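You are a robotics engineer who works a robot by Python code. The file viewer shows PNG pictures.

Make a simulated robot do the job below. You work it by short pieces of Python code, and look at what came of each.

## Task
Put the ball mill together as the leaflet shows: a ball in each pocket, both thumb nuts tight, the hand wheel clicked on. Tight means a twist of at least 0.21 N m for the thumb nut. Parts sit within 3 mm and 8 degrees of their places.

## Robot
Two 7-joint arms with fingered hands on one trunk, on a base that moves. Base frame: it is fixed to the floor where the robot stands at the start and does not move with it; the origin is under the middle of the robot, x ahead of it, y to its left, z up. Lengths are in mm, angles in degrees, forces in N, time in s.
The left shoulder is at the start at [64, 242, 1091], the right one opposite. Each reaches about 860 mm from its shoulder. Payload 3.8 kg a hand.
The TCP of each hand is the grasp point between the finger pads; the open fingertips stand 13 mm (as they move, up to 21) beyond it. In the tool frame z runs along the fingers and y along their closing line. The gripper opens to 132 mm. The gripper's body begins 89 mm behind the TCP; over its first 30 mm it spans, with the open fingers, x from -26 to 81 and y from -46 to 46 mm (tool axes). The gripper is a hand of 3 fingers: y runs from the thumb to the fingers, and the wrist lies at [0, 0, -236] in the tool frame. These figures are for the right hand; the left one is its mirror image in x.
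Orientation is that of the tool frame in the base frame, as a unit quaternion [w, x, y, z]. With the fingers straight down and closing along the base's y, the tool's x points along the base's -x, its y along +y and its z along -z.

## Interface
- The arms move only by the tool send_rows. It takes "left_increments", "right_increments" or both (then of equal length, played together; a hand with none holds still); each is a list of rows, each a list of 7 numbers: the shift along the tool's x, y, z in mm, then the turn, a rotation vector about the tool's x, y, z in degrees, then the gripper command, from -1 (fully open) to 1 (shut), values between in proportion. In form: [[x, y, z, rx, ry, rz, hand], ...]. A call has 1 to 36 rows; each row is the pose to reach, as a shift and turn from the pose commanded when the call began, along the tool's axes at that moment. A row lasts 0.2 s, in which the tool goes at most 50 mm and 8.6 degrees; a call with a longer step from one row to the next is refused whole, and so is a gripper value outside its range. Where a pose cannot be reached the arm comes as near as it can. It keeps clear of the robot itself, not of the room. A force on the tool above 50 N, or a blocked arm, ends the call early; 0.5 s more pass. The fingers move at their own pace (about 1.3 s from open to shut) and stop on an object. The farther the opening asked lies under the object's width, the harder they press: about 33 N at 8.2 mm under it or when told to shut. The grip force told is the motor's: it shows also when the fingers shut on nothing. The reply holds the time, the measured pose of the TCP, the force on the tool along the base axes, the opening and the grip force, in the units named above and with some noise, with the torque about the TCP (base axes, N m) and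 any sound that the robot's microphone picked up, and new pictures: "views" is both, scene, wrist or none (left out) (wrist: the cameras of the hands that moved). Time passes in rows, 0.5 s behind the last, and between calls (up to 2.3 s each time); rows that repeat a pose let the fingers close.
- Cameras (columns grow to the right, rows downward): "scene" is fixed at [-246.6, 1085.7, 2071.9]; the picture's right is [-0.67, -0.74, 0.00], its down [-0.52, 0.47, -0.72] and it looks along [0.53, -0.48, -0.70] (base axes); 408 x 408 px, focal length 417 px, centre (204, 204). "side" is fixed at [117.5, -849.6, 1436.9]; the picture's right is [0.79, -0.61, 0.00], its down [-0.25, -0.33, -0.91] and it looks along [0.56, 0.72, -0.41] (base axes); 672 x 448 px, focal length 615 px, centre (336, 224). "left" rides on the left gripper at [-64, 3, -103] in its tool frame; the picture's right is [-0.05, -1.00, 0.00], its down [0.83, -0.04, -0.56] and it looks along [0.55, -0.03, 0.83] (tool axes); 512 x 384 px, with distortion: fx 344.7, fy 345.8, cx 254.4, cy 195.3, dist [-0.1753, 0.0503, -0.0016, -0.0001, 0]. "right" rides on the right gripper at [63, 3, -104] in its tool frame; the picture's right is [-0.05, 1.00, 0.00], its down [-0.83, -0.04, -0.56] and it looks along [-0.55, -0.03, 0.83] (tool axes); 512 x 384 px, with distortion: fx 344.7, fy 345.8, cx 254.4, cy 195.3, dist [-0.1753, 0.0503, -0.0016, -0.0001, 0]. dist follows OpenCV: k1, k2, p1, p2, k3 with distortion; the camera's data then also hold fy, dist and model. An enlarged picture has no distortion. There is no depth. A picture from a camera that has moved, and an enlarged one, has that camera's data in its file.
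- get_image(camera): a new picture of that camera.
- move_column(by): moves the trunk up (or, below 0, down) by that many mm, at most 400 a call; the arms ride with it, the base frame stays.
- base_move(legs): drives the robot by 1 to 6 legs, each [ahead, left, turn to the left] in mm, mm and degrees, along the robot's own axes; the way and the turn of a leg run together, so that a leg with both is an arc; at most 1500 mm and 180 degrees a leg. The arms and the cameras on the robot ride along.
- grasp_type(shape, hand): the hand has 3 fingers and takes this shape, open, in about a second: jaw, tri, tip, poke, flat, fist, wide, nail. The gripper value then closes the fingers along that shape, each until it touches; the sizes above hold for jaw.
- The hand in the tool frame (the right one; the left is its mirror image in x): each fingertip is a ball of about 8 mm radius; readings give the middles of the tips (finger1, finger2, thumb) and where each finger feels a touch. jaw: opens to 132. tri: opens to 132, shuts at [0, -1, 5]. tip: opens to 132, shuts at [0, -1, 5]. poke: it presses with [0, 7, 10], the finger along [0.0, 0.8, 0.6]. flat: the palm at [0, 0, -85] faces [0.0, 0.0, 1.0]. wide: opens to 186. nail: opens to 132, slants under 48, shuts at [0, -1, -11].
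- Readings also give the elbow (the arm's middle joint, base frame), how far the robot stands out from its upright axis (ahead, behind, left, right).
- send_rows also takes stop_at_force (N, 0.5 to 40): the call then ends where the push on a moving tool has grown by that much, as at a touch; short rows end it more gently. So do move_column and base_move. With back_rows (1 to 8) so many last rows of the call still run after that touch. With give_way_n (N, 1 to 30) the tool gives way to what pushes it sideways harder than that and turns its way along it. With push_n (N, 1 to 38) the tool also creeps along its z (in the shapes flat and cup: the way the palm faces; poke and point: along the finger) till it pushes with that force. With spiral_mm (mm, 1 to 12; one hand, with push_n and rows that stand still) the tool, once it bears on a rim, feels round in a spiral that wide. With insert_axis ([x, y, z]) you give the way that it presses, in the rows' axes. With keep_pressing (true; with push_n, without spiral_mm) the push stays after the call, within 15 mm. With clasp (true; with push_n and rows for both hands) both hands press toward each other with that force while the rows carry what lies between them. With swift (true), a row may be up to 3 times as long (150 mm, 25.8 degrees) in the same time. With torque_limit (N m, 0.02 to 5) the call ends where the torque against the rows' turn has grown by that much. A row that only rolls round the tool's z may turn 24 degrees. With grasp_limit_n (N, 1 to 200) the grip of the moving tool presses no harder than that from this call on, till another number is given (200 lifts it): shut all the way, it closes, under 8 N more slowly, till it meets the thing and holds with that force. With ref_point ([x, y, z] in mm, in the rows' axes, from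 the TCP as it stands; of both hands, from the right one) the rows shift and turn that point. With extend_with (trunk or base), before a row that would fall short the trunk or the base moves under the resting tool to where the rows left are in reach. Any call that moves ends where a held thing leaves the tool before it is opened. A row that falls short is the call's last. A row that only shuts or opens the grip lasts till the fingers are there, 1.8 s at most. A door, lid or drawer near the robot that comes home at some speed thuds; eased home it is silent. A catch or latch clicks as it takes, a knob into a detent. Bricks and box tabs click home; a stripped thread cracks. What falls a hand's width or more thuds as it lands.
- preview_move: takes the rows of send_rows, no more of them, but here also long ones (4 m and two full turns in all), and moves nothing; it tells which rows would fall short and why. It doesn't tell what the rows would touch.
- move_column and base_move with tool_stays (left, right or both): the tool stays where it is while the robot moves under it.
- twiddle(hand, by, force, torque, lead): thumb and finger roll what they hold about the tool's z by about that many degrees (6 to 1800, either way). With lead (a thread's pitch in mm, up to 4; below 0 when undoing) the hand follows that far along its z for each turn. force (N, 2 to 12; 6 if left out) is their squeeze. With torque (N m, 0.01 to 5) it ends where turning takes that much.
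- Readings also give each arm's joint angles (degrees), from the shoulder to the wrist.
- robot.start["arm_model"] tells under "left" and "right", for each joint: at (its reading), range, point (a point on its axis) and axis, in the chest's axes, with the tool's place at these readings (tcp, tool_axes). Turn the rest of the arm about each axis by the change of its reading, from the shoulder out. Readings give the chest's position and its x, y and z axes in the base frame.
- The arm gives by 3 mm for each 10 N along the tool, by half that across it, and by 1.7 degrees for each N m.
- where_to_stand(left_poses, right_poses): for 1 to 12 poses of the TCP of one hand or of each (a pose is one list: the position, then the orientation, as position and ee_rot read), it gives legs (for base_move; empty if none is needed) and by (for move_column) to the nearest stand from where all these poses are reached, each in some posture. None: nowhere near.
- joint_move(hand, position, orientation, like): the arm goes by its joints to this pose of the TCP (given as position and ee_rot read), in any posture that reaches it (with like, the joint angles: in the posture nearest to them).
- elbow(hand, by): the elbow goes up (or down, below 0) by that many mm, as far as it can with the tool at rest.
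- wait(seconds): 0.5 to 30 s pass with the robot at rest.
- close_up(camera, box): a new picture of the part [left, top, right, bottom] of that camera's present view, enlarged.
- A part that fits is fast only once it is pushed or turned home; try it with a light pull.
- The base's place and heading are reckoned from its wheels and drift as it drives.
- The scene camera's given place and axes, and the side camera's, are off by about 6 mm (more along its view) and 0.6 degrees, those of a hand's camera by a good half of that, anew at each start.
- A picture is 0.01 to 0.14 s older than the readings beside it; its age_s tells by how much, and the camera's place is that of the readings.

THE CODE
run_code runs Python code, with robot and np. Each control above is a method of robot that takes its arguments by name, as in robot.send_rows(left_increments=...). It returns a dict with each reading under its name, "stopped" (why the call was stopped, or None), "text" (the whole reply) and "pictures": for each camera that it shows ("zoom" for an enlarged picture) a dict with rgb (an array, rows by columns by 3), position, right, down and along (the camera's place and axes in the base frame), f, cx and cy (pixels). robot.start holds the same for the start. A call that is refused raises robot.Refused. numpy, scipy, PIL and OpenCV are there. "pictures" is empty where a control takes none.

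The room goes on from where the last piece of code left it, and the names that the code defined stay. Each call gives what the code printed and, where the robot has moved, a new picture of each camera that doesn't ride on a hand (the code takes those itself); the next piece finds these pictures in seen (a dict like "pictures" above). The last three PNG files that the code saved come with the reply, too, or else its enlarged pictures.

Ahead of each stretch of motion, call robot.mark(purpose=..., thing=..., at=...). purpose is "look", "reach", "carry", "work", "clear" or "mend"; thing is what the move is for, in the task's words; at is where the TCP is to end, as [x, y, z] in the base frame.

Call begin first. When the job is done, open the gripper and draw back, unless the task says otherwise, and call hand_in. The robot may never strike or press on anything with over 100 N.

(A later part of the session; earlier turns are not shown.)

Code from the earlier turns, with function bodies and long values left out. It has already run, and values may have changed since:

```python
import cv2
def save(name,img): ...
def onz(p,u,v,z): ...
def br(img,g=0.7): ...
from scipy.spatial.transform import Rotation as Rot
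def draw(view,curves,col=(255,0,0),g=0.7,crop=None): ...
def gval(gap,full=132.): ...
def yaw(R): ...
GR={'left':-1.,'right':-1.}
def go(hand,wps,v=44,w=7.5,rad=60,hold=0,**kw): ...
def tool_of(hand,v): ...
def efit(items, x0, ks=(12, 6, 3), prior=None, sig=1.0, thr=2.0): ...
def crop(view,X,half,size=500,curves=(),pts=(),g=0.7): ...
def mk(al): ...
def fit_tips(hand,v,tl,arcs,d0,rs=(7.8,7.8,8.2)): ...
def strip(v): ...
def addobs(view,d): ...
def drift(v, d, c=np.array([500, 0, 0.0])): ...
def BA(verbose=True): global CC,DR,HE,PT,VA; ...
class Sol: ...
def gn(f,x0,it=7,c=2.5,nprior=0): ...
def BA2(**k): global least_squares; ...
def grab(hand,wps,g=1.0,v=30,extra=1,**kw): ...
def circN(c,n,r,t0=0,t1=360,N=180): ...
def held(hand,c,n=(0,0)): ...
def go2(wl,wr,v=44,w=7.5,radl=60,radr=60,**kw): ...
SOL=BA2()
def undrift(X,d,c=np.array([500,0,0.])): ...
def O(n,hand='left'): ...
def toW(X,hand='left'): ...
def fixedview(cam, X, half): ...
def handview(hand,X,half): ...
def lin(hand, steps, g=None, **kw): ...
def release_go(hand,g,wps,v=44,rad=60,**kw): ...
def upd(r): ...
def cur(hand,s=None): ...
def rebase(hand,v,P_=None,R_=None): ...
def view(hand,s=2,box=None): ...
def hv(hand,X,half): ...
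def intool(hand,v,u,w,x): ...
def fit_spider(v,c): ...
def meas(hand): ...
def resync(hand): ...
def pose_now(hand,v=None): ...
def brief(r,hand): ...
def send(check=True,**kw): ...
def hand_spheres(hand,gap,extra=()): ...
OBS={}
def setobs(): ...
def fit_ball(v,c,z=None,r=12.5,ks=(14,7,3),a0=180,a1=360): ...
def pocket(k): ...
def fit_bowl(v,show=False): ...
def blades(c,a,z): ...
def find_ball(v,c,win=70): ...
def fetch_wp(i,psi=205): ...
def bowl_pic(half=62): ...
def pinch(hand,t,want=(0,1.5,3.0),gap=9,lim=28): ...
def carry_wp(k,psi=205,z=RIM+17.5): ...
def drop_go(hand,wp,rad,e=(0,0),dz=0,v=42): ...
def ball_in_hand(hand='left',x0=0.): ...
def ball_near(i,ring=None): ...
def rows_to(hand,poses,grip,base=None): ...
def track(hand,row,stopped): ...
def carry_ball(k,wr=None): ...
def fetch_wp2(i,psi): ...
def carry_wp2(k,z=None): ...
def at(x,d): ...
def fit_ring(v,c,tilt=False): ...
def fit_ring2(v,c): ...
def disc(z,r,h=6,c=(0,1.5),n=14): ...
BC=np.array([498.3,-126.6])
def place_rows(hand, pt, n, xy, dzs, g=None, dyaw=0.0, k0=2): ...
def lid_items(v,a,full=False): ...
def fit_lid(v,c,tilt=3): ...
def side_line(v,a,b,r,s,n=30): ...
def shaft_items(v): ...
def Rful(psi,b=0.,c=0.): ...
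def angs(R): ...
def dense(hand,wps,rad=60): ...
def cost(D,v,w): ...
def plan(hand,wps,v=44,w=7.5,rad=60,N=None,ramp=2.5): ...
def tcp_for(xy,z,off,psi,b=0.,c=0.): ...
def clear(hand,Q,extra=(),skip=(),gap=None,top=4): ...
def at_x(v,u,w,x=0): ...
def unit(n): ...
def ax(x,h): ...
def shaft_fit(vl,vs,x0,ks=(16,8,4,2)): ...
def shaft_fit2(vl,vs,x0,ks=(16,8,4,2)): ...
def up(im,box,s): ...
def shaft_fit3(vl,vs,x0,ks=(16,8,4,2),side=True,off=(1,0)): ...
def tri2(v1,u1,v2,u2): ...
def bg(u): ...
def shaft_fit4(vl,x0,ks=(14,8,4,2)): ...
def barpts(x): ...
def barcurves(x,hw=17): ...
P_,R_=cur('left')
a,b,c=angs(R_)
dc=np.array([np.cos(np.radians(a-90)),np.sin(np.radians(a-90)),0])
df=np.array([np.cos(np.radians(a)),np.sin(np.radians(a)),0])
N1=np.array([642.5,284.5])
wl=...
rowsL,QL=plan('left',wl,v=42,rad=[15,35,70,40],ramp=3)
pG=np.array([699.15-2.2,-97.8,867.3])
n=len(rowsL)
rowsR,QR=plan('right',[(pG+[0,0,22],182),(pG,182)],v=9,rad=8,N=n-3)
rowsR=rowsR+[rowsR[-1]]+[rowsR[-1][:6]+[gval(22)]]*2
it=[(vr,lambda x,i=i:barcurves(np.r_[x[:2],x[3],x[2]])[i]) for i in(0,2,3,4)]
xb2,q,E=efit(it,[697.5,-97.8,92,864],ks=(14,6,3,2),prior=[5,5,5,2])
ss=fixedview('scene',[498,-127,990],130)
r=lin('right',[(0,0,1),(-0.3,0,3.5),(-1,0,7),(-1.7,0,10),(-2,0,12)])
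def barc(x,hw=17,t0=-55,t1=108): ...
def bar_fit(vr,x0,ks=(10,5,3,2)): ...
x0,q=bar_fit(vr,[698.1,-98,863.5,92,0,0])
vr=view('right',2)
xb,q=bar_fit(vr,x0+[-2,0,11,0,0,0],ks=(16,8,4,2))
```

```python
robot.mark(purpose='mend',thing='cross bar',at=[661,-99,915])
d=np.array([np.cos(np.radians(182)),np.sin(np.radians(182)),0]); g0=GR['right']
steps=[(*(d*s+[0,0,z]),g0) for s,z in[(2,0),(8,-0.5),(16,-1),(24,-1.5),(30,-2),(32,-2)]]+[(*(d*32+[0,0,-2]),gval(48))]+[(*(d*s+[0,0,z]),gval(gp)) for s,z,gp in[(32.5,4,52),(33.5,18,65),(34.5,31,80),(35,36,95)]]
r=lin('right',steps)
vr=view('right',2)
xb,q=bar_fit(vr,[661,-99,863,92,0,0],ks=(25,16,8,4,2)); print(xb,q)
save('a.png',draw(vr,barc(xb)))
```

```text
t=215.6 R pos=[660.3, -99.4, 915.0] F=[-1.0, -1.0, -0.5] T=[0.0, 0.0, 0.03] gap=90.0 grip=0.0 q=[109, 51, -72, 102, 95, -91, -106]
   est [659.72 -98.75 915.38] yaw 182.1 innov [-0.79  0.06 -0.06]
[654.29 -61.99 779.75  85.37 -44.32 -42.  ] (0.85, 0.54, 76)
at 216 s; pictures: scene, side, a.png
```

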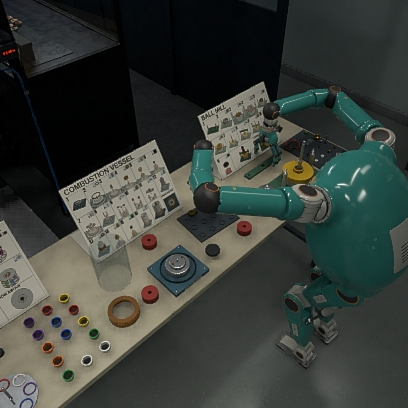

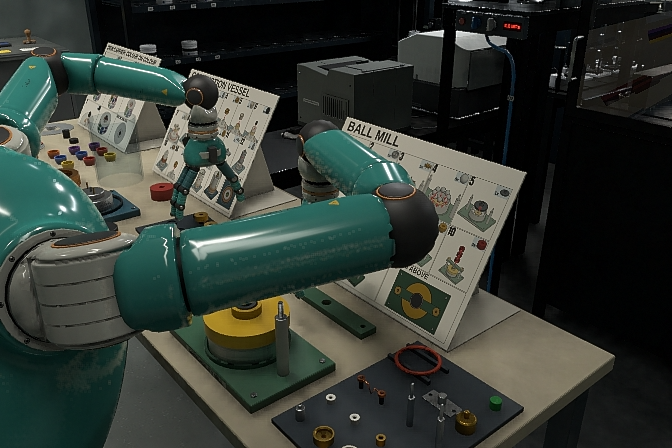

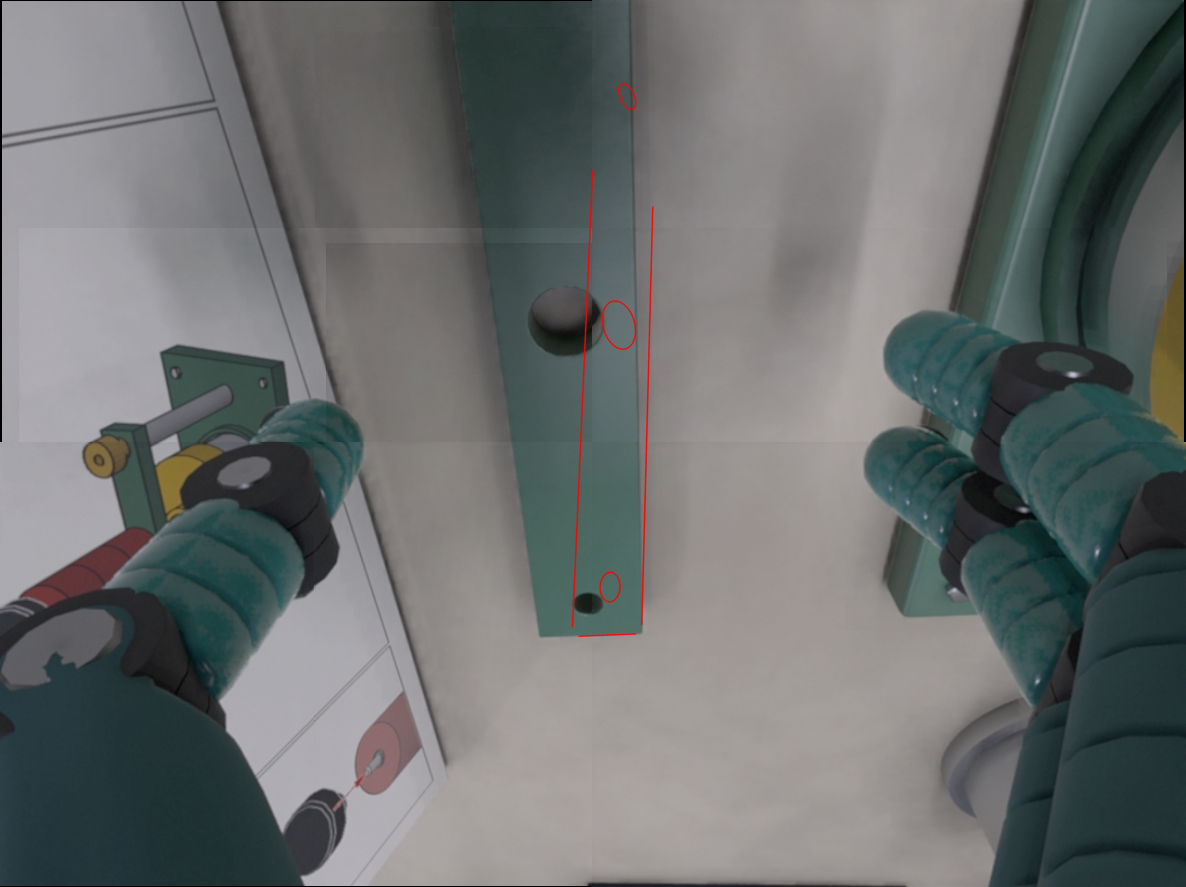

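```python
c=onz(vr,565,321,863.3); print(c)
xb,q=bar_fit(vr,[c[0],c[1],863.3,92,0,0],ks=(6,3,2)); print(xb,q)
it=[(vr,lambda x,i=i:barc([x[0],x[1],863.3,x[2],0,0])[i]) for i in range(5)]
xb3,q,E=efit(it,xb[[0,1,3]],ks=(4,2)); print(xb3,q)
print('plate edge',onz(vr,1028,5,851.5),onz(vr,883,580,851.5))
robot.mark(purpose='mend',thing='cross bar',at=[float(xb3[0]),float(xb3[1]),885])
r=upd(robot.grasp_type(shape='nail',hand='right')); GR['right']=-1; brief(r,'right'); print(r['right_fingertips'])
r=go('right',[([xb3[0]-0.5,xb3[1],905],xb3[2]+90,gval(46)),([xb3[0]-0.5,xb3[1],884],xb3[2]+90,gval(46))],v=7,rad=8)
print(r['right_fingertips'])
vr=view('right',2)
save('a.png',draw(vr,barc([xb3[0],xb3[1],863.3,xb3[2],0,0])))
sc=fixedview('scene',[668,-98,890],70); save('b.png',cv2.resize(br(sc['rgb'],0.7),None,fx=2,fy=2,interpolation=cv2.INTER_CUBIC))
```

```text
[670.7  -99.97 863.3 ]
[670.54 -99.98 864.19  92.01   0.28   3.61] (0.23, 0.86, 196)
[670.46 -99.6   92.02] (0.24, 0.82, 195)
plate edge [ 575.03 -161.12  851.5 ] [569.55  -0.81 851.5 ]
t=216.5 R pos=[660.3, -99.4, 914.7] F=[-0.1, 0.2, 0.1] T=[0.01, -0.03, -0.01] gap=131.0 grip=0.1 q=[109, 51, -72, 102, 95, -91, -106]
[[12.3, 73.7, 5.3], [-11.6, 73.0, 5.2], [0.2, -75.1, 3.6]]
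t=218.6 R pos=[670.5, -98.7, 882.6] F=[-0.2, -0.9, -0.7] T=[-0.01, -0.02, 0.02] gap=47.1 grip=0.1 q=[106, 49, -74, 100, 92, -89, -108]
   est [669.99 -99.47 883.77] yaw 182.1 innov [ 0.11  0.42 -0.73]
[[11.8, 27.8, -11.3], [-11.2, 27.5, -11.6], [0.2, -31.6, -7.1]]
at 219 s; pictures: scene, side, a.png, b.png
```

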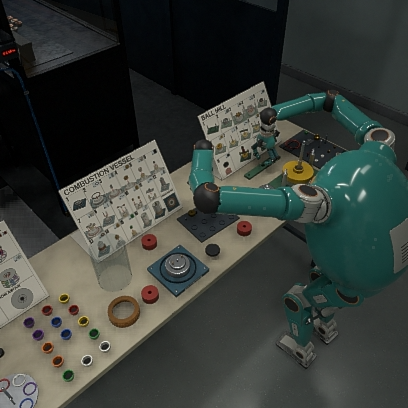

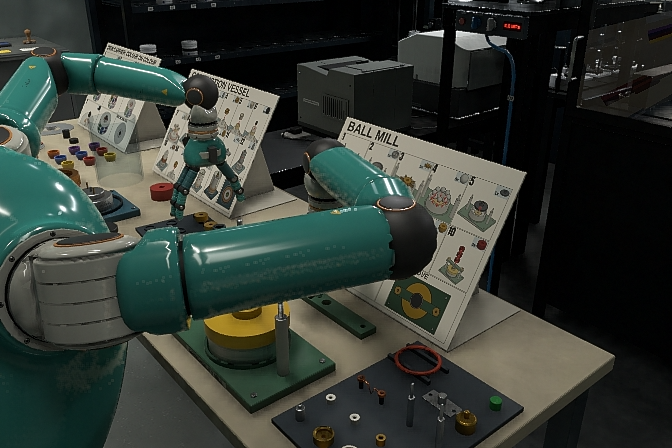

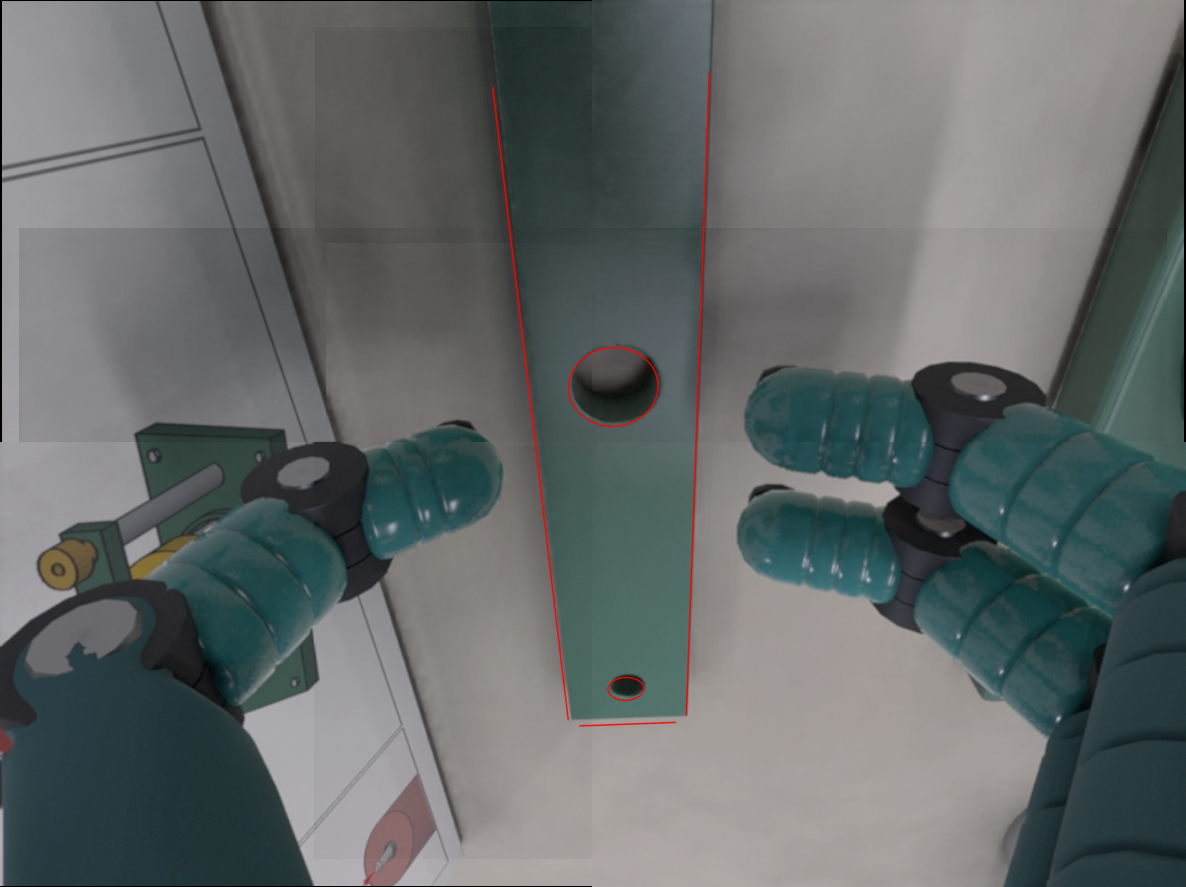

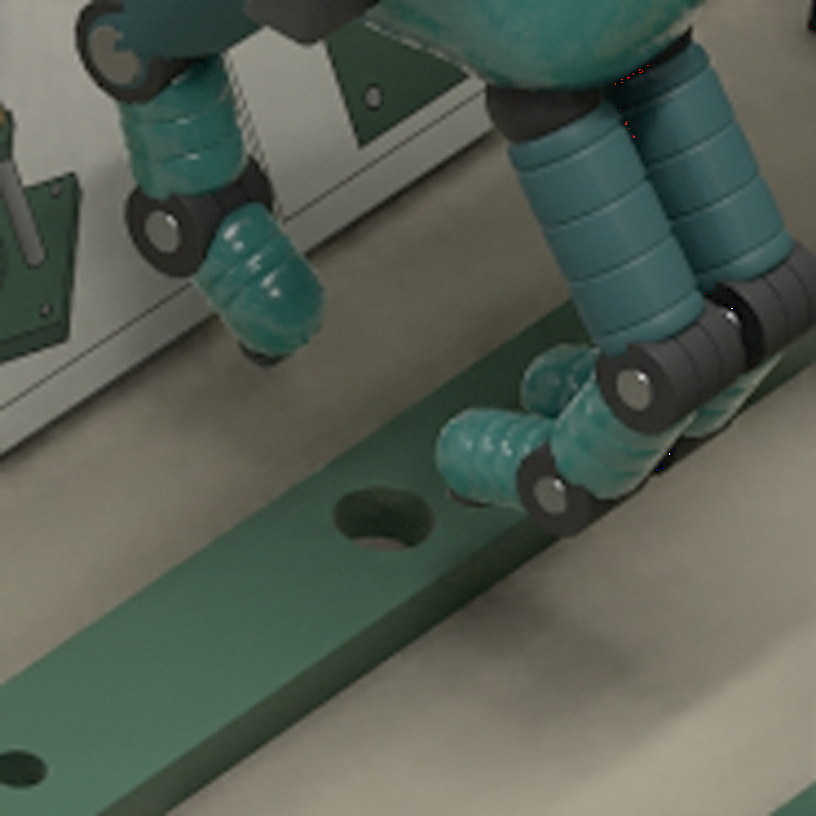

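```python
it=[(vr,lambda x,i=i:barc([x[0],x[1],863.3,x[2],0,0])[i]) for i in range(5)]
xb3,q,E=efit(it,xb3,ks=(6,4,2)); print(xb3,q, SOL['oleft'],SOL['oright'])
d=np.array([np.cos(np.radians(xb3[2])),np.sin(np.radians(xb3[2])),0]); ps=xb3[2]+90
cB=np.r_[xb3[:2],0]
pL=tcp_for(cB+70*d,882,[0,-2,0],ps); pR=tcp_for(cB-70*d,882,[0,-2,0],ps)
wl=[([650,170,928],181,gval(60)),(pL+[-3,45,25],ps,gval(43)),(pL,ps,gval(43))]
wr=[(pR,ps,gval(43))]
a,QL=plan('left',wl,v=42,rad=[60,35]); b,QR=plan('right',wr,N=len(a))
print(len(a),clear('left',QL,top=5),clear('right',QR,top=3))
print(robot.preview_move(left_increments=a,right_increments=b)['text'])
dm=np.array([np.cos(np.radians(92.1)),np.sin(np.radians(92.1)),0]); cm=np.r_[BC[:2],0]
seqL=[(tcp_for(c+70*dm,z,[0,-2,0],182),Rful(182)) for c,z in[(cB,850),(cB,1000),(cm+[90,10,0],1095),(cm,1095),(cm,960)]]
seqR=[(tcp_for(c-70*dm,z,[0,-2,0],182),Rful(182)) for c,z in[(cB,850),(cB,1000),(cm+[90,10,0],1095),(cm,1095),(cm,960)]]
print(robot.preview_move(left_increments=rows_to('left',seqL,[0]*5),right_increments=rows_to('right',seqR,[0]*5))['text'])
```

```text
[ 670.01 -100.52   91.99] (0.59, 0.66, 177) [-1.04 -0.47 -0.03] [ 0.42 -0.26 -0.16]
11 [('other hand', (-34.9, [666, -31, 882])), ('leaf0', (38.7, [666, -31, 882])), ('holder', (38.8, [647, 218, 927])), ('nut1', (54.4, [645, 253, 926])), ('leaf1', (56.4, [644, 284, 925]))] [('leaf0', (37.5, [670, -100, 884])), ('lid', (43.4, [670, -133, 883])), ('bowl', (51.6, [670, -135, 883]))]
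every row is in reach
left fingertips at the last pose, as now bent (base frame): [[591.0, -21.0, 877.0], [592.0, -45.0, 876.0], [740.0, -28.0, 878.0]]
right fingertips at the last pose, as now bent (base frame): [[643.0, -184.0, 894.0], [642.0, -160.0, 894.0], [702.0, -170.0, 889.0]]
every row is in reach
left fingertips at the last pose, as now bent (base frame): [[419.0, -46.0, 954.0], [420.0, -70.0, 954.0], [568.0, -53.0, 956.0]]
right fingertips at the last pose, as now bent (base frame): [[472.0, -209.0, 972.0], [471.0, -185.0, 972.0], [530.0, -195.0, 967.0]]
at 219 s; pictures: scene, side
```

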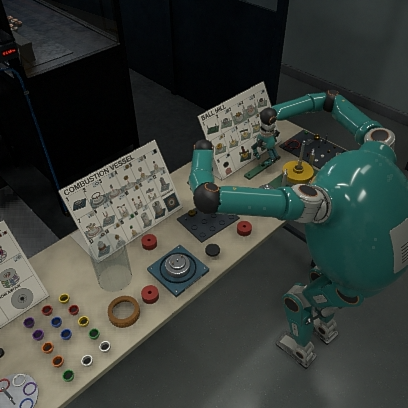

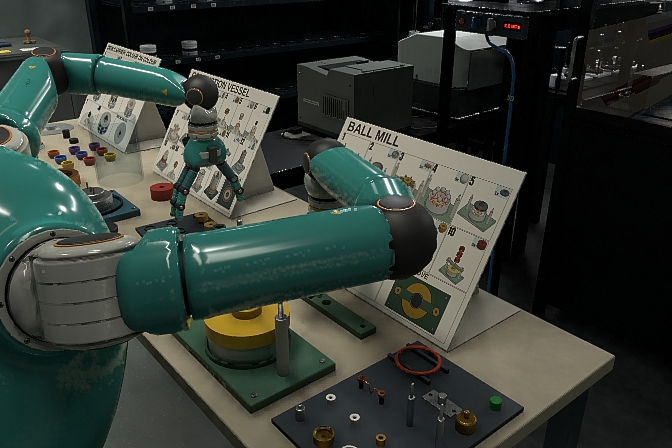

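```python
vN=view('left',2)
y1,q1,_=efit([(vN,lambda y:circN(np.r_[y[:2],880],[0,0],14.8,0,360,60)),(vN,lambda y:circN(np.r_[y[:2],880],[0,0],4.2,0,360,24))],N1,ks=(10,5,2)); print(y1,q1)
y2,q2,_=efit([(vN,lambda y:circN(np.r_[y[:2],880],[0,0],14.8,150,390,40))],[650.6,346.7],ks=(10,5,2)); print(y2,q2)
save('c.png',draw(vN,[circN(np.r_[y,880],[0,0],14.8,0,360,60) for y in(y1,y2)]))
robot.mark(purpose='reach',thing='cross bar',at=[float(v) for v in pL])
r=upd(robot.grasp_type(shape='nail',hand='left')); GR['left']=-1
a,QL=plan('left',wl,v=42,rad=[60,35],ramp=3); b,QR=plan('right',wr,N=8); b+=[b[-1]]*(len(a)-8)
r=send(left_increments=a,right_increments=b)
print(r['left_fingertips'],r['right_fingertips'])
vl=view('left',2); vr=view('right',2)
X=[xb3[0],xb3[1],863.3,xb3[2],0,0]
save('a.png',draw(vl,barc(X,t0=-111,t1=111))); save('b.png',draw(vr,barc(X,t0=-111,t1=111)))
```

```text
[643.61 285.58] (0.3, 0.88, 84)
[650.34 346.17] (0.29, 0.87, 23)
t=222.1 L pos=[665.0, -28.9, 881.1] F=[0.8, -0.2, 0.5] T=[0.02, 0.0, 0.01] gap=38.9 grip=0.2 q=[119, 39, -88, 93, -80, 78, 79]
   est [665.21 -30.14 881.36] yaw 181.9 innov [-0.68  0.9  -1.17]
t=222.1 R pos=[672.7, -168.5, 882.7] F=[0.5, 0.7, 0.4] T=[0.0, 0.0, 0.02] gap=43.0 grip=0.1 q=[102, 60, -72, 105, 92, -88, -114]
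   est [ 670.83 -170.03  882.24] yaw 182.0 innov [1.21 1.63 0.76]
[[-12.2, 26.0, -12.8], [11.7, 26.4, -11.9], [0.1, -27.5, -9.9]] [[11.6, 30.3, -9.8], [-11.2, 30.1, -10.9], [0.7, -30.5, -11.6]]
at 222 s; pictures: scene, side, c.png, a.png, b.png
```

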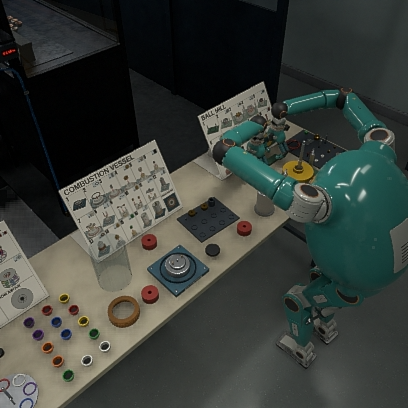

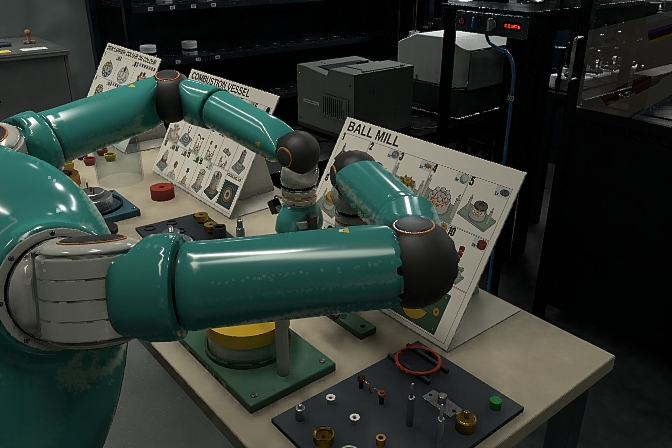

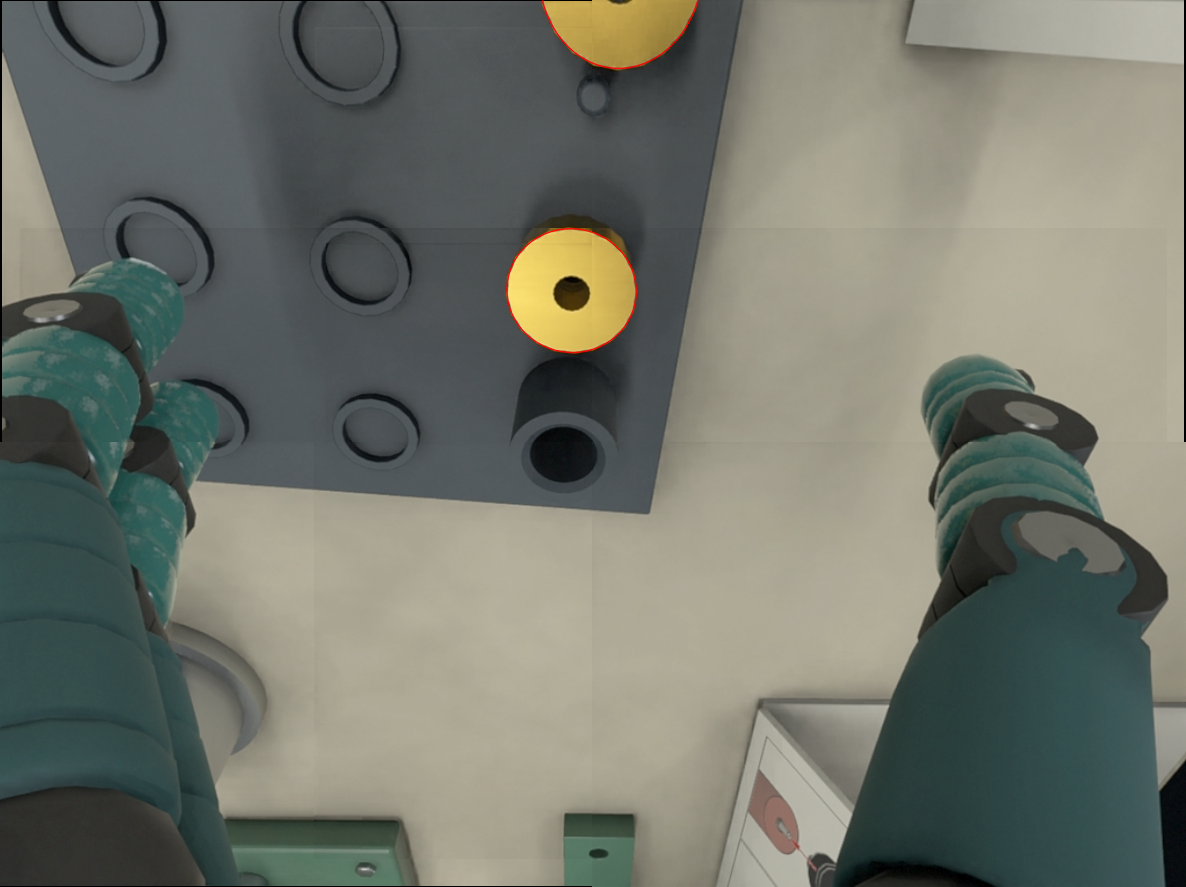

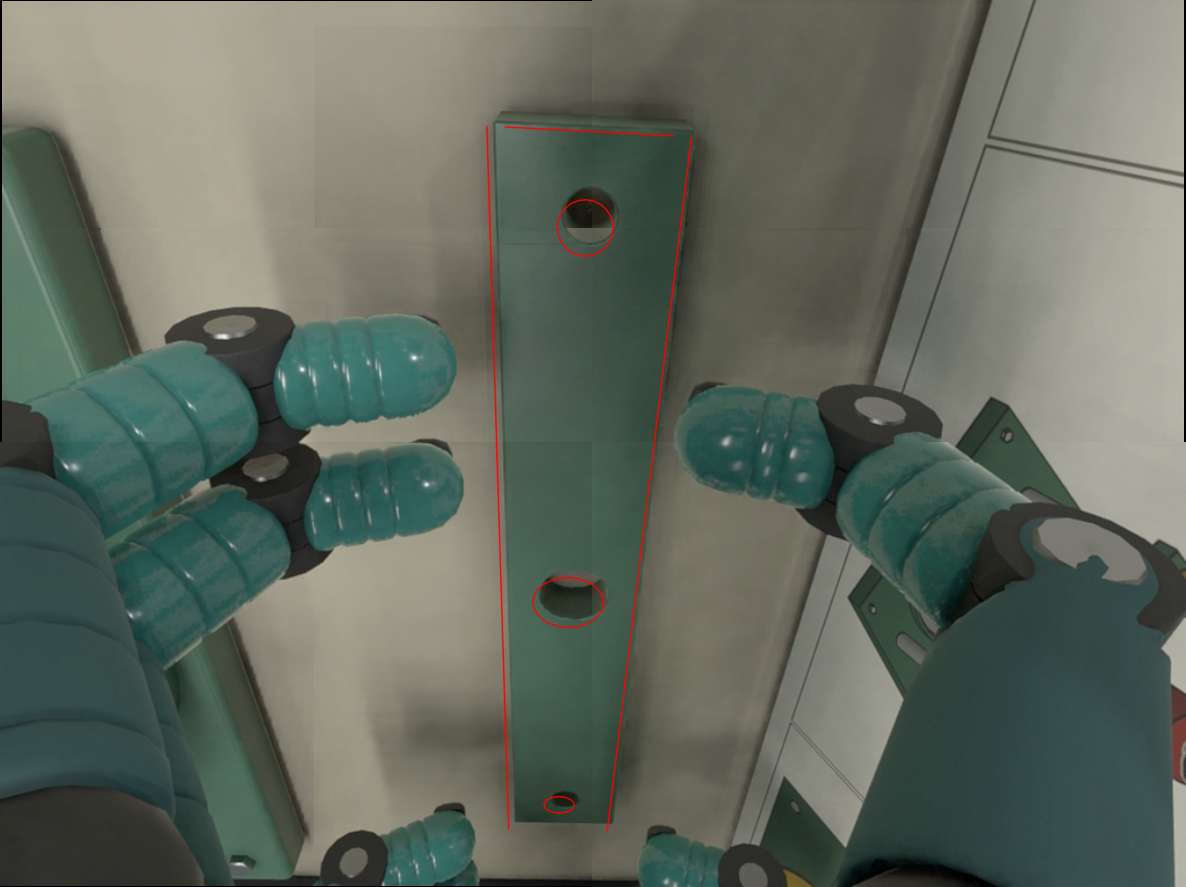

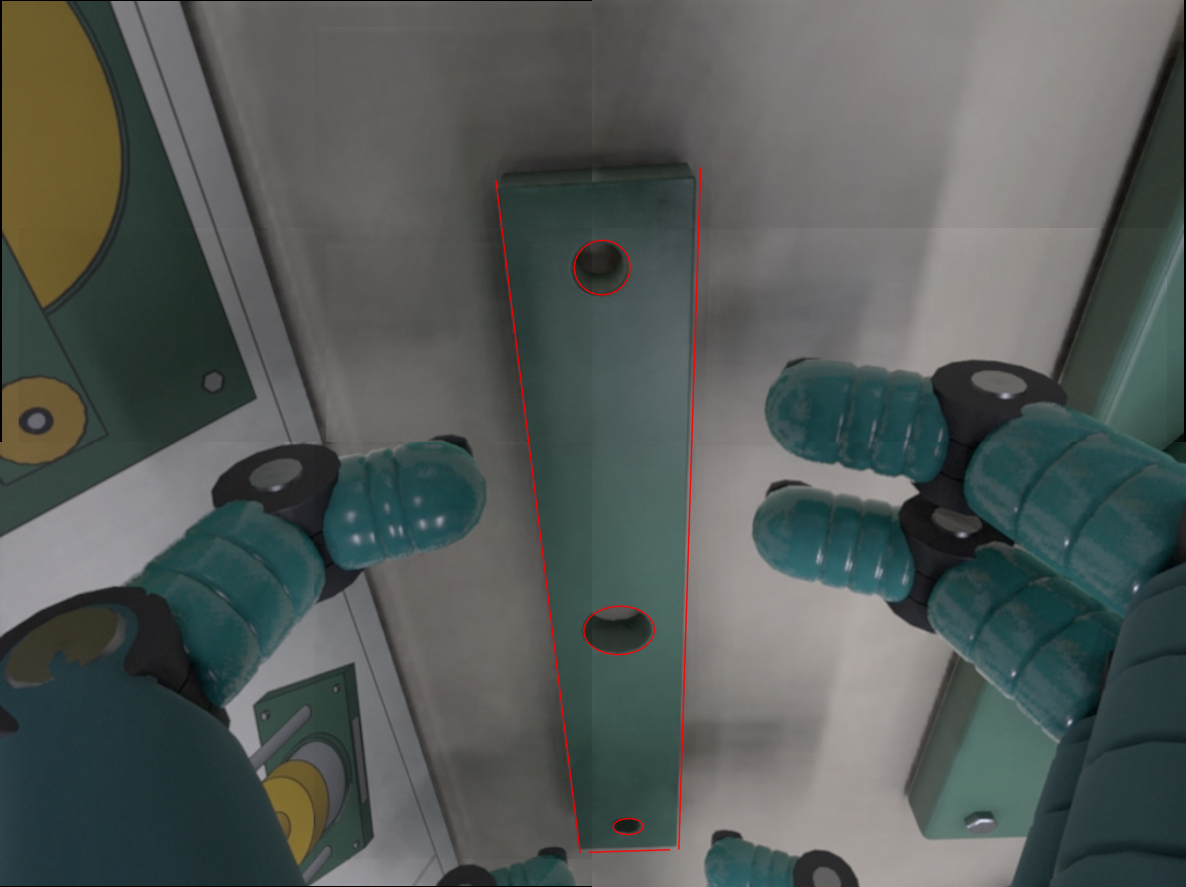

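```python
def barH(x,hand,hw=17):
    R=Rot.from_euler('ZYX',[x[3],x[4],x[5]],degrees=True).as_matrix(); d,e,n=R.T; c=np.array(x[:3]); s=1 if hand=='left' else -1
    t=s*np.r_[np.linspace(-105,35,40),np.linspace(92,109,8)][:,None]
    def ci(c,r,N): a=np.linspace(0,2*np.pi,N)[:,None]; return c+r*(np.cos(a)*d+np.sin(a)*e)
    return [ci(c,9,40),ci(c+95*s*d,5.1,30),ci(c-95*s*d,5.1,20),c+t*d+hw*e,c+t*d-hw*e]
XB={}
for h,v in(('left',vl),('right',vr)):
    it=[(v,lambda x,i=i:barH([x[0],x[1],x[3],x[2],0,0],h)[i]) for i in range(5)]
    x0=[xb3[0]+(0.8 if h=='left' else 0),xb3[1]+(2 if h=='left' else 0),92,863.4]
    XB[h],q,E=efit(it,x0,ks=(5,3,2),prior=[3,3,3,1]); print(h,XB[h],q)
def pose_rows(hand,poses,g): return rows_to(hand,poses,[g]*len(poses) if np.isscalar(g) else g)
rows={}
for h,s,g in(('left',1,gval(47)),('right',-1,GR['right'])):
    x=XB[h]; d=np.array([np.cos(np.radians(x[2])),np.sin(np.radians(x[2])),0]); P_,R_=cur(h)
    off=(P_-np.r_[x[:2],0])@d
    tgt=tcp_for(np.r_[x[:2],0]+off*d,853.5,[0,-0.5,0],x[2]+90); print(h,off,tgt)
    rows[h]=pose_rows(h,[(np.r_[P_[:2]+min(1,f*3)*(tgt[:2]-P_[:2]),P_[2]+f*(tgt[2]-P_[2])],Rful(x[2]+90)) for f in(0.07,0.22,0.42,0.62,0.8,0.93,1)],g)
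robot.mark(purpose='reach',thing='cross bar',at=[float(v) for v in tgt])
r=send(left_increments=rows['left'],right_increments=rows['right'],stop_at_force=4)
print(r['left_fingertips'],r['right_fingertips'],r.get('left_touch'),r.get('right_touch'))
vl=view('left',2); vr=view('right',2)
save('a.png',draw(vl,barH([*XB['left'][[0,1,3,2]],0,0],'left'))); save('b.png',draw(vr,barH([*XB['right'][[0,1,3,2]],0,0],'right')))
```

```text
left [671.31 -98.81  92.29 861.97] (0.32, 0.84, 179)
right [670.48 -99.89  91.97 862.27] (0.37, 0.8, 187)
left 68.85517745576672 [668.06 -30.03 853.5 ]
right -70.10662341526799 [ 672.38 -169.98  853.5 ]
t=224.0 L pos=[667.8, -31.2, 853.3] F=[-0.4, 0.2, -1.1] T=[0.0, 0.01, 0.01] gap=48.0 grip=0.1 q=[116, 38, -89, 92, -82, 76, 79]
   est [667.79 -30.28 853.22] yaw 182.3 innov [-0.67 -0.62 -0.7 ]
t=224.0 R pos=[673.8, -170.4, 853.2] F=[-1.5, 0.0, -0.1] T=[0.03, -0.01, -0.01] gap=43.0 grip=0.1 q=[101, 59, -75, 105, 90, -85, -114]
   est [ 672.38 -170.23  853.5 ] yaw 182.0 innov [-0.01 -0.82  0.01]
[[-12.3, 31.2, -10.5], [11.4, 30.6, -10.2], [0.1, -33.3, -11.2]] [[11.6, 30.3, -9.8], [-11.2, 30.1, -10.9], [0.7, -30.5, -11.6]] None None
at 224 s; pictures: scene, side, a.png, b.png
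```

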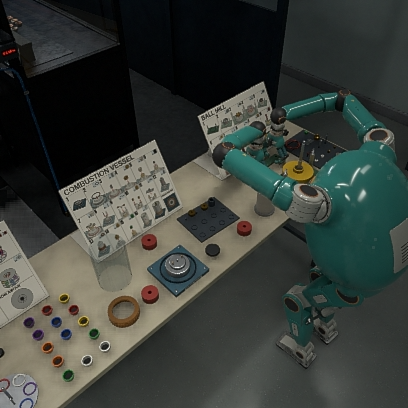

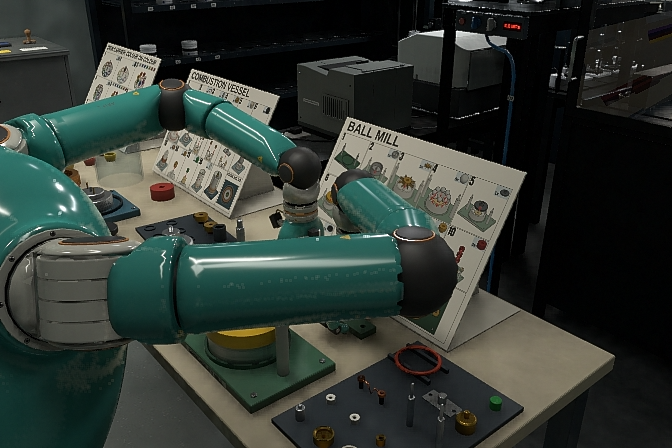

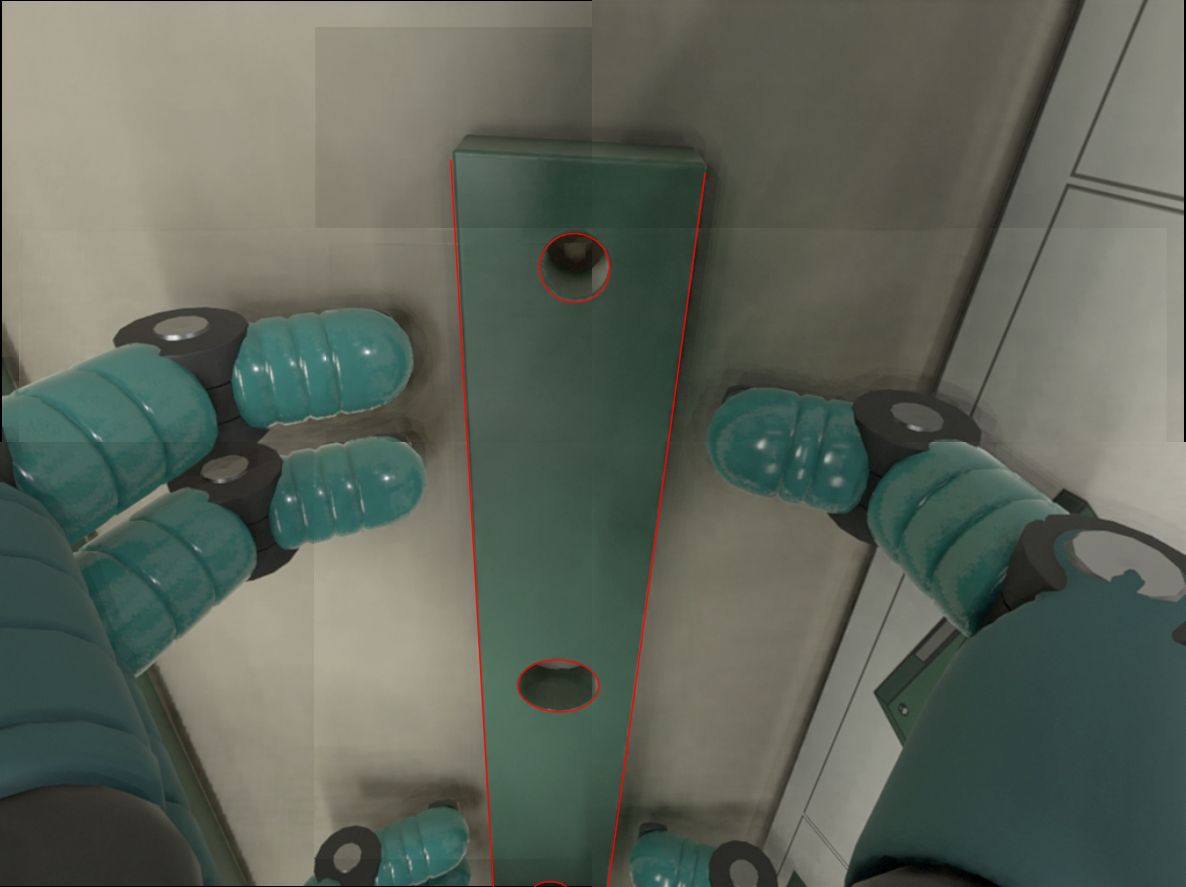

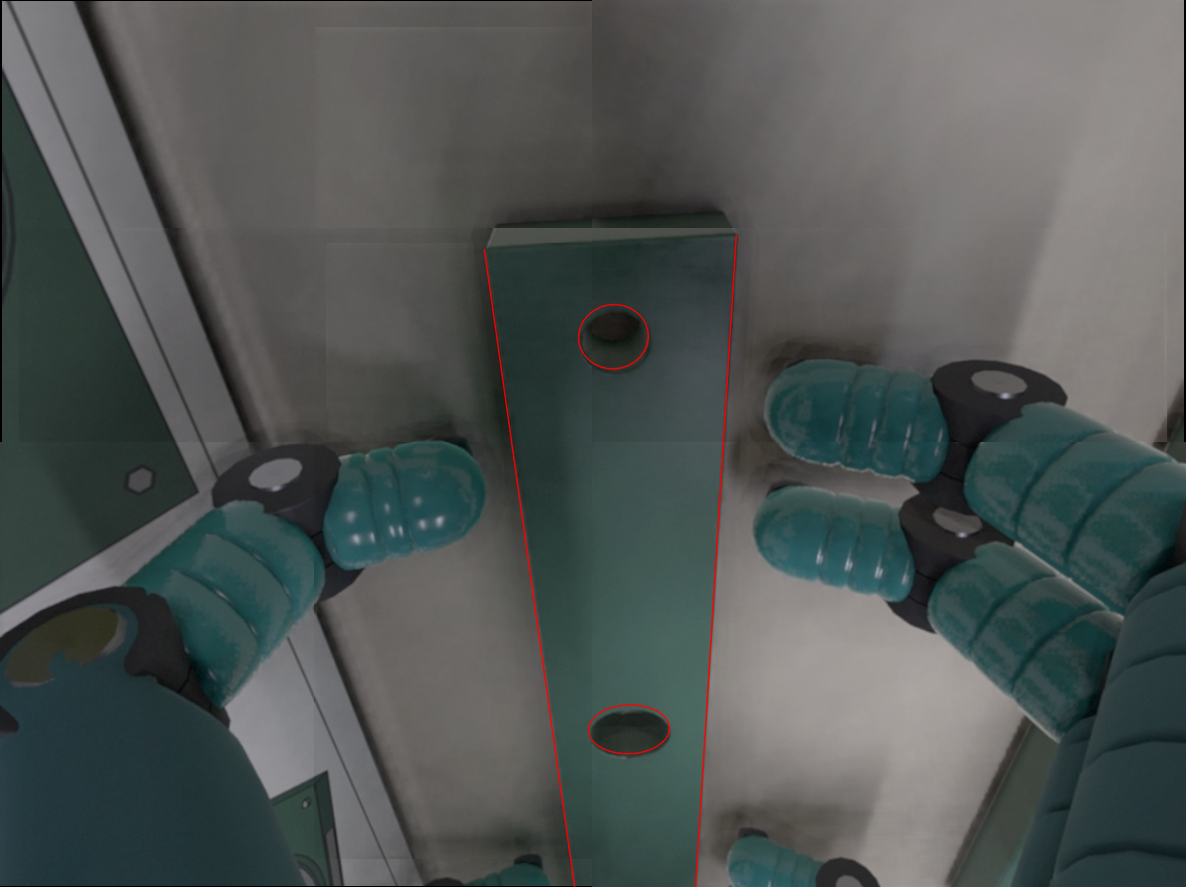

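```python
robot.mark(purpose='reach',thing='cross bar',at=[672,-170,850])
rl=[[0,0,0,0,0,0,GR['left']]]*5+[[0,0,0,0,0,0,gval(24)]]*2; rr=[[0,0,0,0,0,0,GR['right']]]*5+[[0,0,0,0,0,0,gval(24)]]*2
r=send(left_increments=rl,right_increments=rr,push_n=4,grasp_limit_n=15)
print(r['left_fingertips'],r['right_fingertips'])
vl=view('left',2); vr=view('right',2)
for h,v in(('left',vl),('right',vr)):
    it=[(v,lambda x,i=i:barH([x[0],x[1],x[3],x[2],0,0],h,x[4])[i]) for i in (0,1,3,4)]
    XB[h],q,E=efit(it,[*XB[h][:4],17],ks=(12,6,3,2),prior=[3,3,3,3,1]); print(h,XB[h],q,held(h,XB[h][[0,1,3]])[0])
save('a.png',draw(vl,barH([*XB['left'][[0,1,3,2]],0,0],'left',XB['left'][4]))); save('b.png',draw(vr,barH([*XB['right'][[0,1,3,2]],0,0],'right',XB['right'][4])))
```

```text
t=226.9 L pos=[666.5, -30.0, 845.4] F=[-0.6, -1.1, 2.8] Fm=[-0.36, -0.17, 2.36] T=[0.0, 0.02, 0.02] gap=29.3 grip=15.1 touch=[[-12.3, 16.3, -10.9], [10.8, 16.1, -11.1], [0.4, -18.8, -12.3]] q=[116, 38, -90, 92, -83, 76, 79]
   est [666.3  -30.36 845.84] yaw 182.3 innov [-1.49 -0.08 -7.37]
t=226.9 R pos=[672.4, -169.7, 846.2] F=[-1.6, 1.2, 5.4] Fm=[-0.52, 0.17, 2.33] T=[-0.04, 0.01, 0.0] gap=29.5 grip=14.4 touch=[[12.6, 17.0, -9.9], [-10.9, 17.0, -9.4], [0.2, -19.1, -12.7]] q=[100, 59, -75, 104, 89, -84, -114]
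   est [ 671.63 -169.79  846.22] yaw 182.1 innov [-0.75  0.44 -7.28]
[[-12.0, 21.0, -11.5], [11.9, 21.7, -11.9], [-0.2, -24.3, -12.7]] [[11.9, 22.5, -12.4], [-10.8, 21.2, -12.1], [0.0, -23.8, -13.0]]
left [670.39 -98.49  92.27 861.94  16.99] (0.37, 0.85, 144) [ 68.26  -1.41 -16.02]
right [670.4  -98.94  92.11 863.26  16.97] (0.51, 0.84, 132) [-70.87  -1.33 -16.94]
at 227 s; pictures: scene, side, a.png, b.png
```

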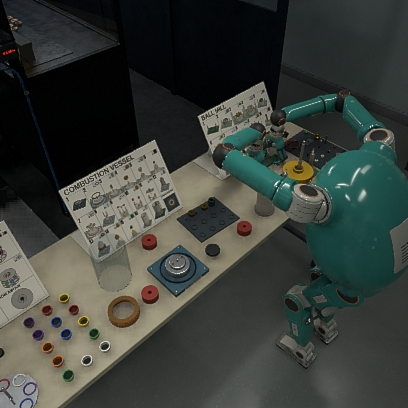

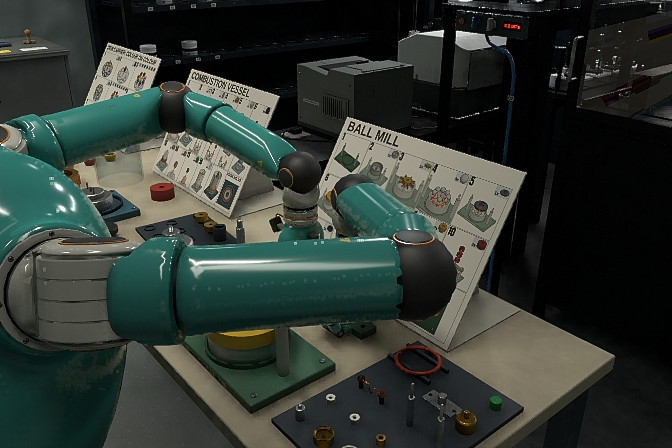

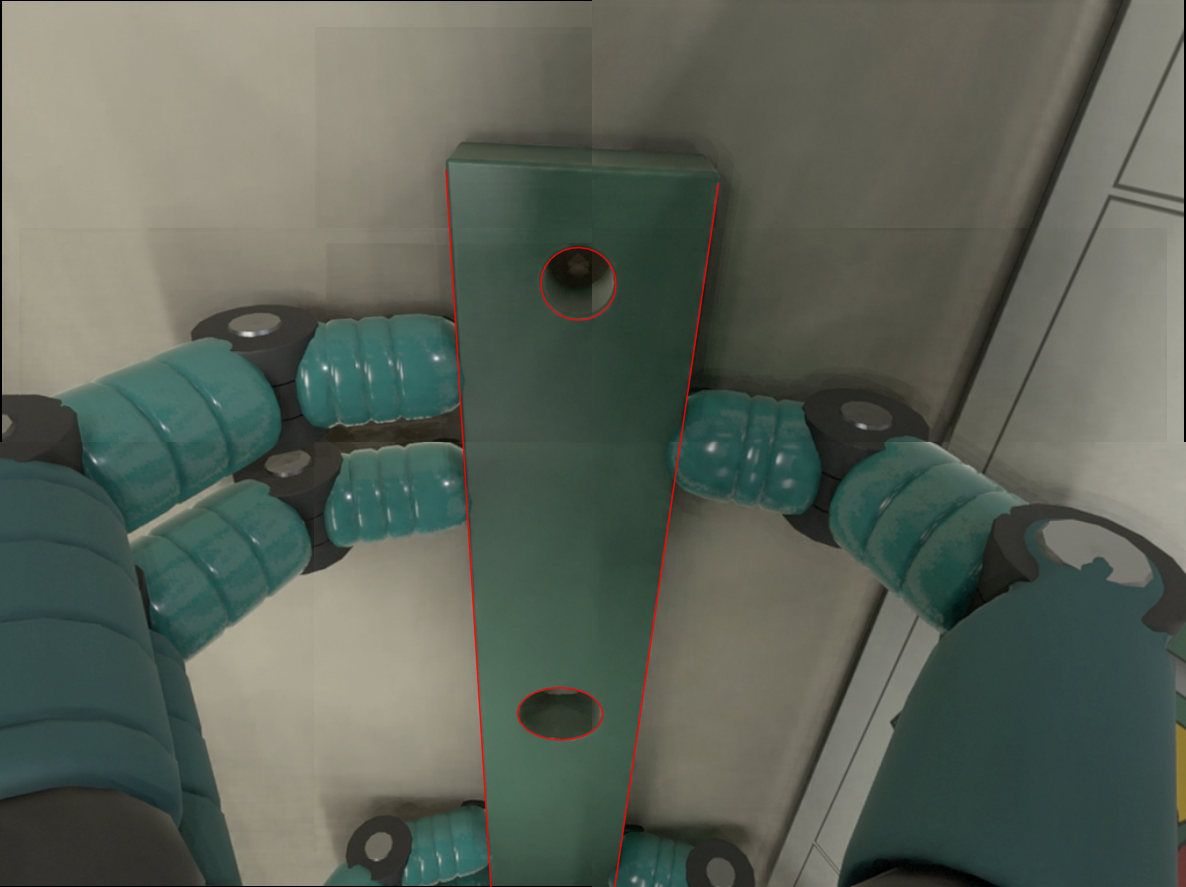

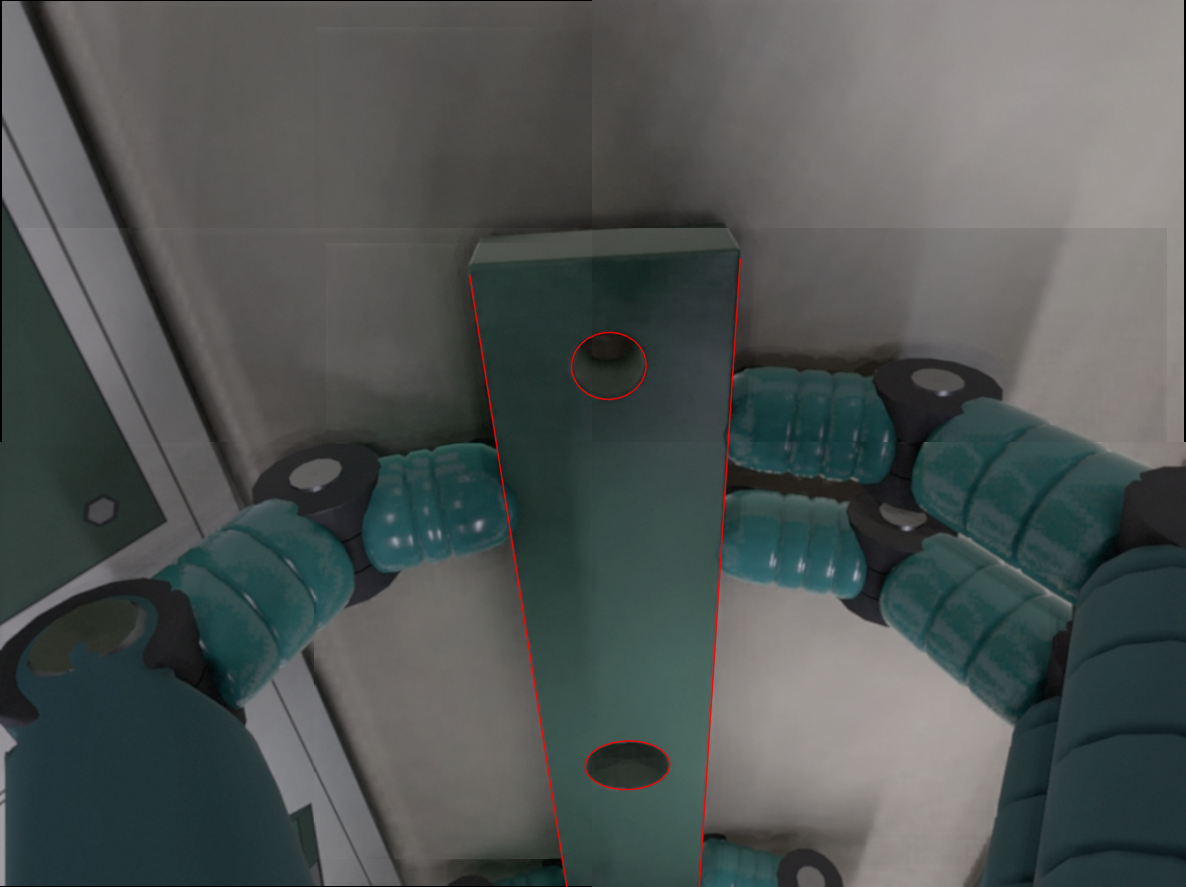

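```python
def lin2(steps,gl=None,gr=None,**kw):
    rows={}
    for h,g in(('left',gl),('right',gr)):
        P_,R_=cur(h); rows[h+'_increments']=[[float(a) for a in R_.T@np.array(s_[:3],float)]+[0,0,0,float(GR[h] if g is None else g)] for s_ in steps]
    return send(**rows,**kw)
robot.mark(purpose='carry',thing='cross bar',at=[668,-170,876])
r=lin2([(0,0,2),(0,0,7),(-1,0,15),(-2,0,23),(-3,0,28),(-3,0,30)])
def bar2(h,v,x0,ks=(10,5,3,2),use=(0,1,3,4)):
    it=[(v,lambda x,i=i:barH(x,h)[i]) for i in use]
    x,q,E=efit(it,x0,ks=ks,prior=[3,3,3,3,3,1.5]); return x,q
HB={'left':np.array([68.26,-1.41,-16.02]),'right':np.array([-70.87,-1.33,-16.94])}
def bar_now(ks=(10,5,3,2)):
    out={}
    for h in('left','right'):
        v=view(h,2); P_,R_=cur(h); x,q=bar2(h,v,[*(P_+R_@HB[h]),yaw(R_)%360-90,0,0],ks); out[h]=(v,x); print(h,x,q,held(h,x[:3])[0])
    return out
B2=bar_now()
save('a.png',draw(B2['left'][0],barH(B2['left'][1],'left'))); save('b.png',draw(B2['right'][0],barH(B2['right'][1],'right')))
```

```text
t=228.4 L pos=[664.7, -31.1, 874.9] F=[0.0, -0.1, -0.6] T=[-0.01, -0.03, -0.01] gap=28.8 grip=14.8 touch=[[-12.2, 15.7, -10.5], [11.6, 15.9, -10.8], [0.4, -18.4, -12.2]] q=[118, 39, -88, 93, -81, 78, 79]
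   est [663.92 -30.85 875.  ] yaw 182.2 innov [ 1.16 -0.91 -1.59]
t=228.4 R pos=[669.3, -169.5, 874.8] F=[0.6, -0.2, -1.3] T=[0.01, 0.0, 0.02] gap=29.0 grip=15.2 touch=[[12.5, 15.9, -12.4], [-11.6, 16.2, -10.8], [-0.2, -17.8, -13.1]] q=[102, 60, -73, 106, 92, -87, -113]
   est [ 668.6  -170.15  875.44] yaw 182.1 innov [-0.05 -0.67 -1.46]
left [667.67 -99.07 890.69  92.03   0.57   0.72] (0.28, 0.84, 144) [ 68.32  -1.11 -15.63]
right [667.66 -99.19 891.58  91.87  -0.03  -0.38] (0.33, 0.81, 136) [-70.97  -1.65 -16.02]
at 228 s; pictures: scene, side, a.png, b.png
```

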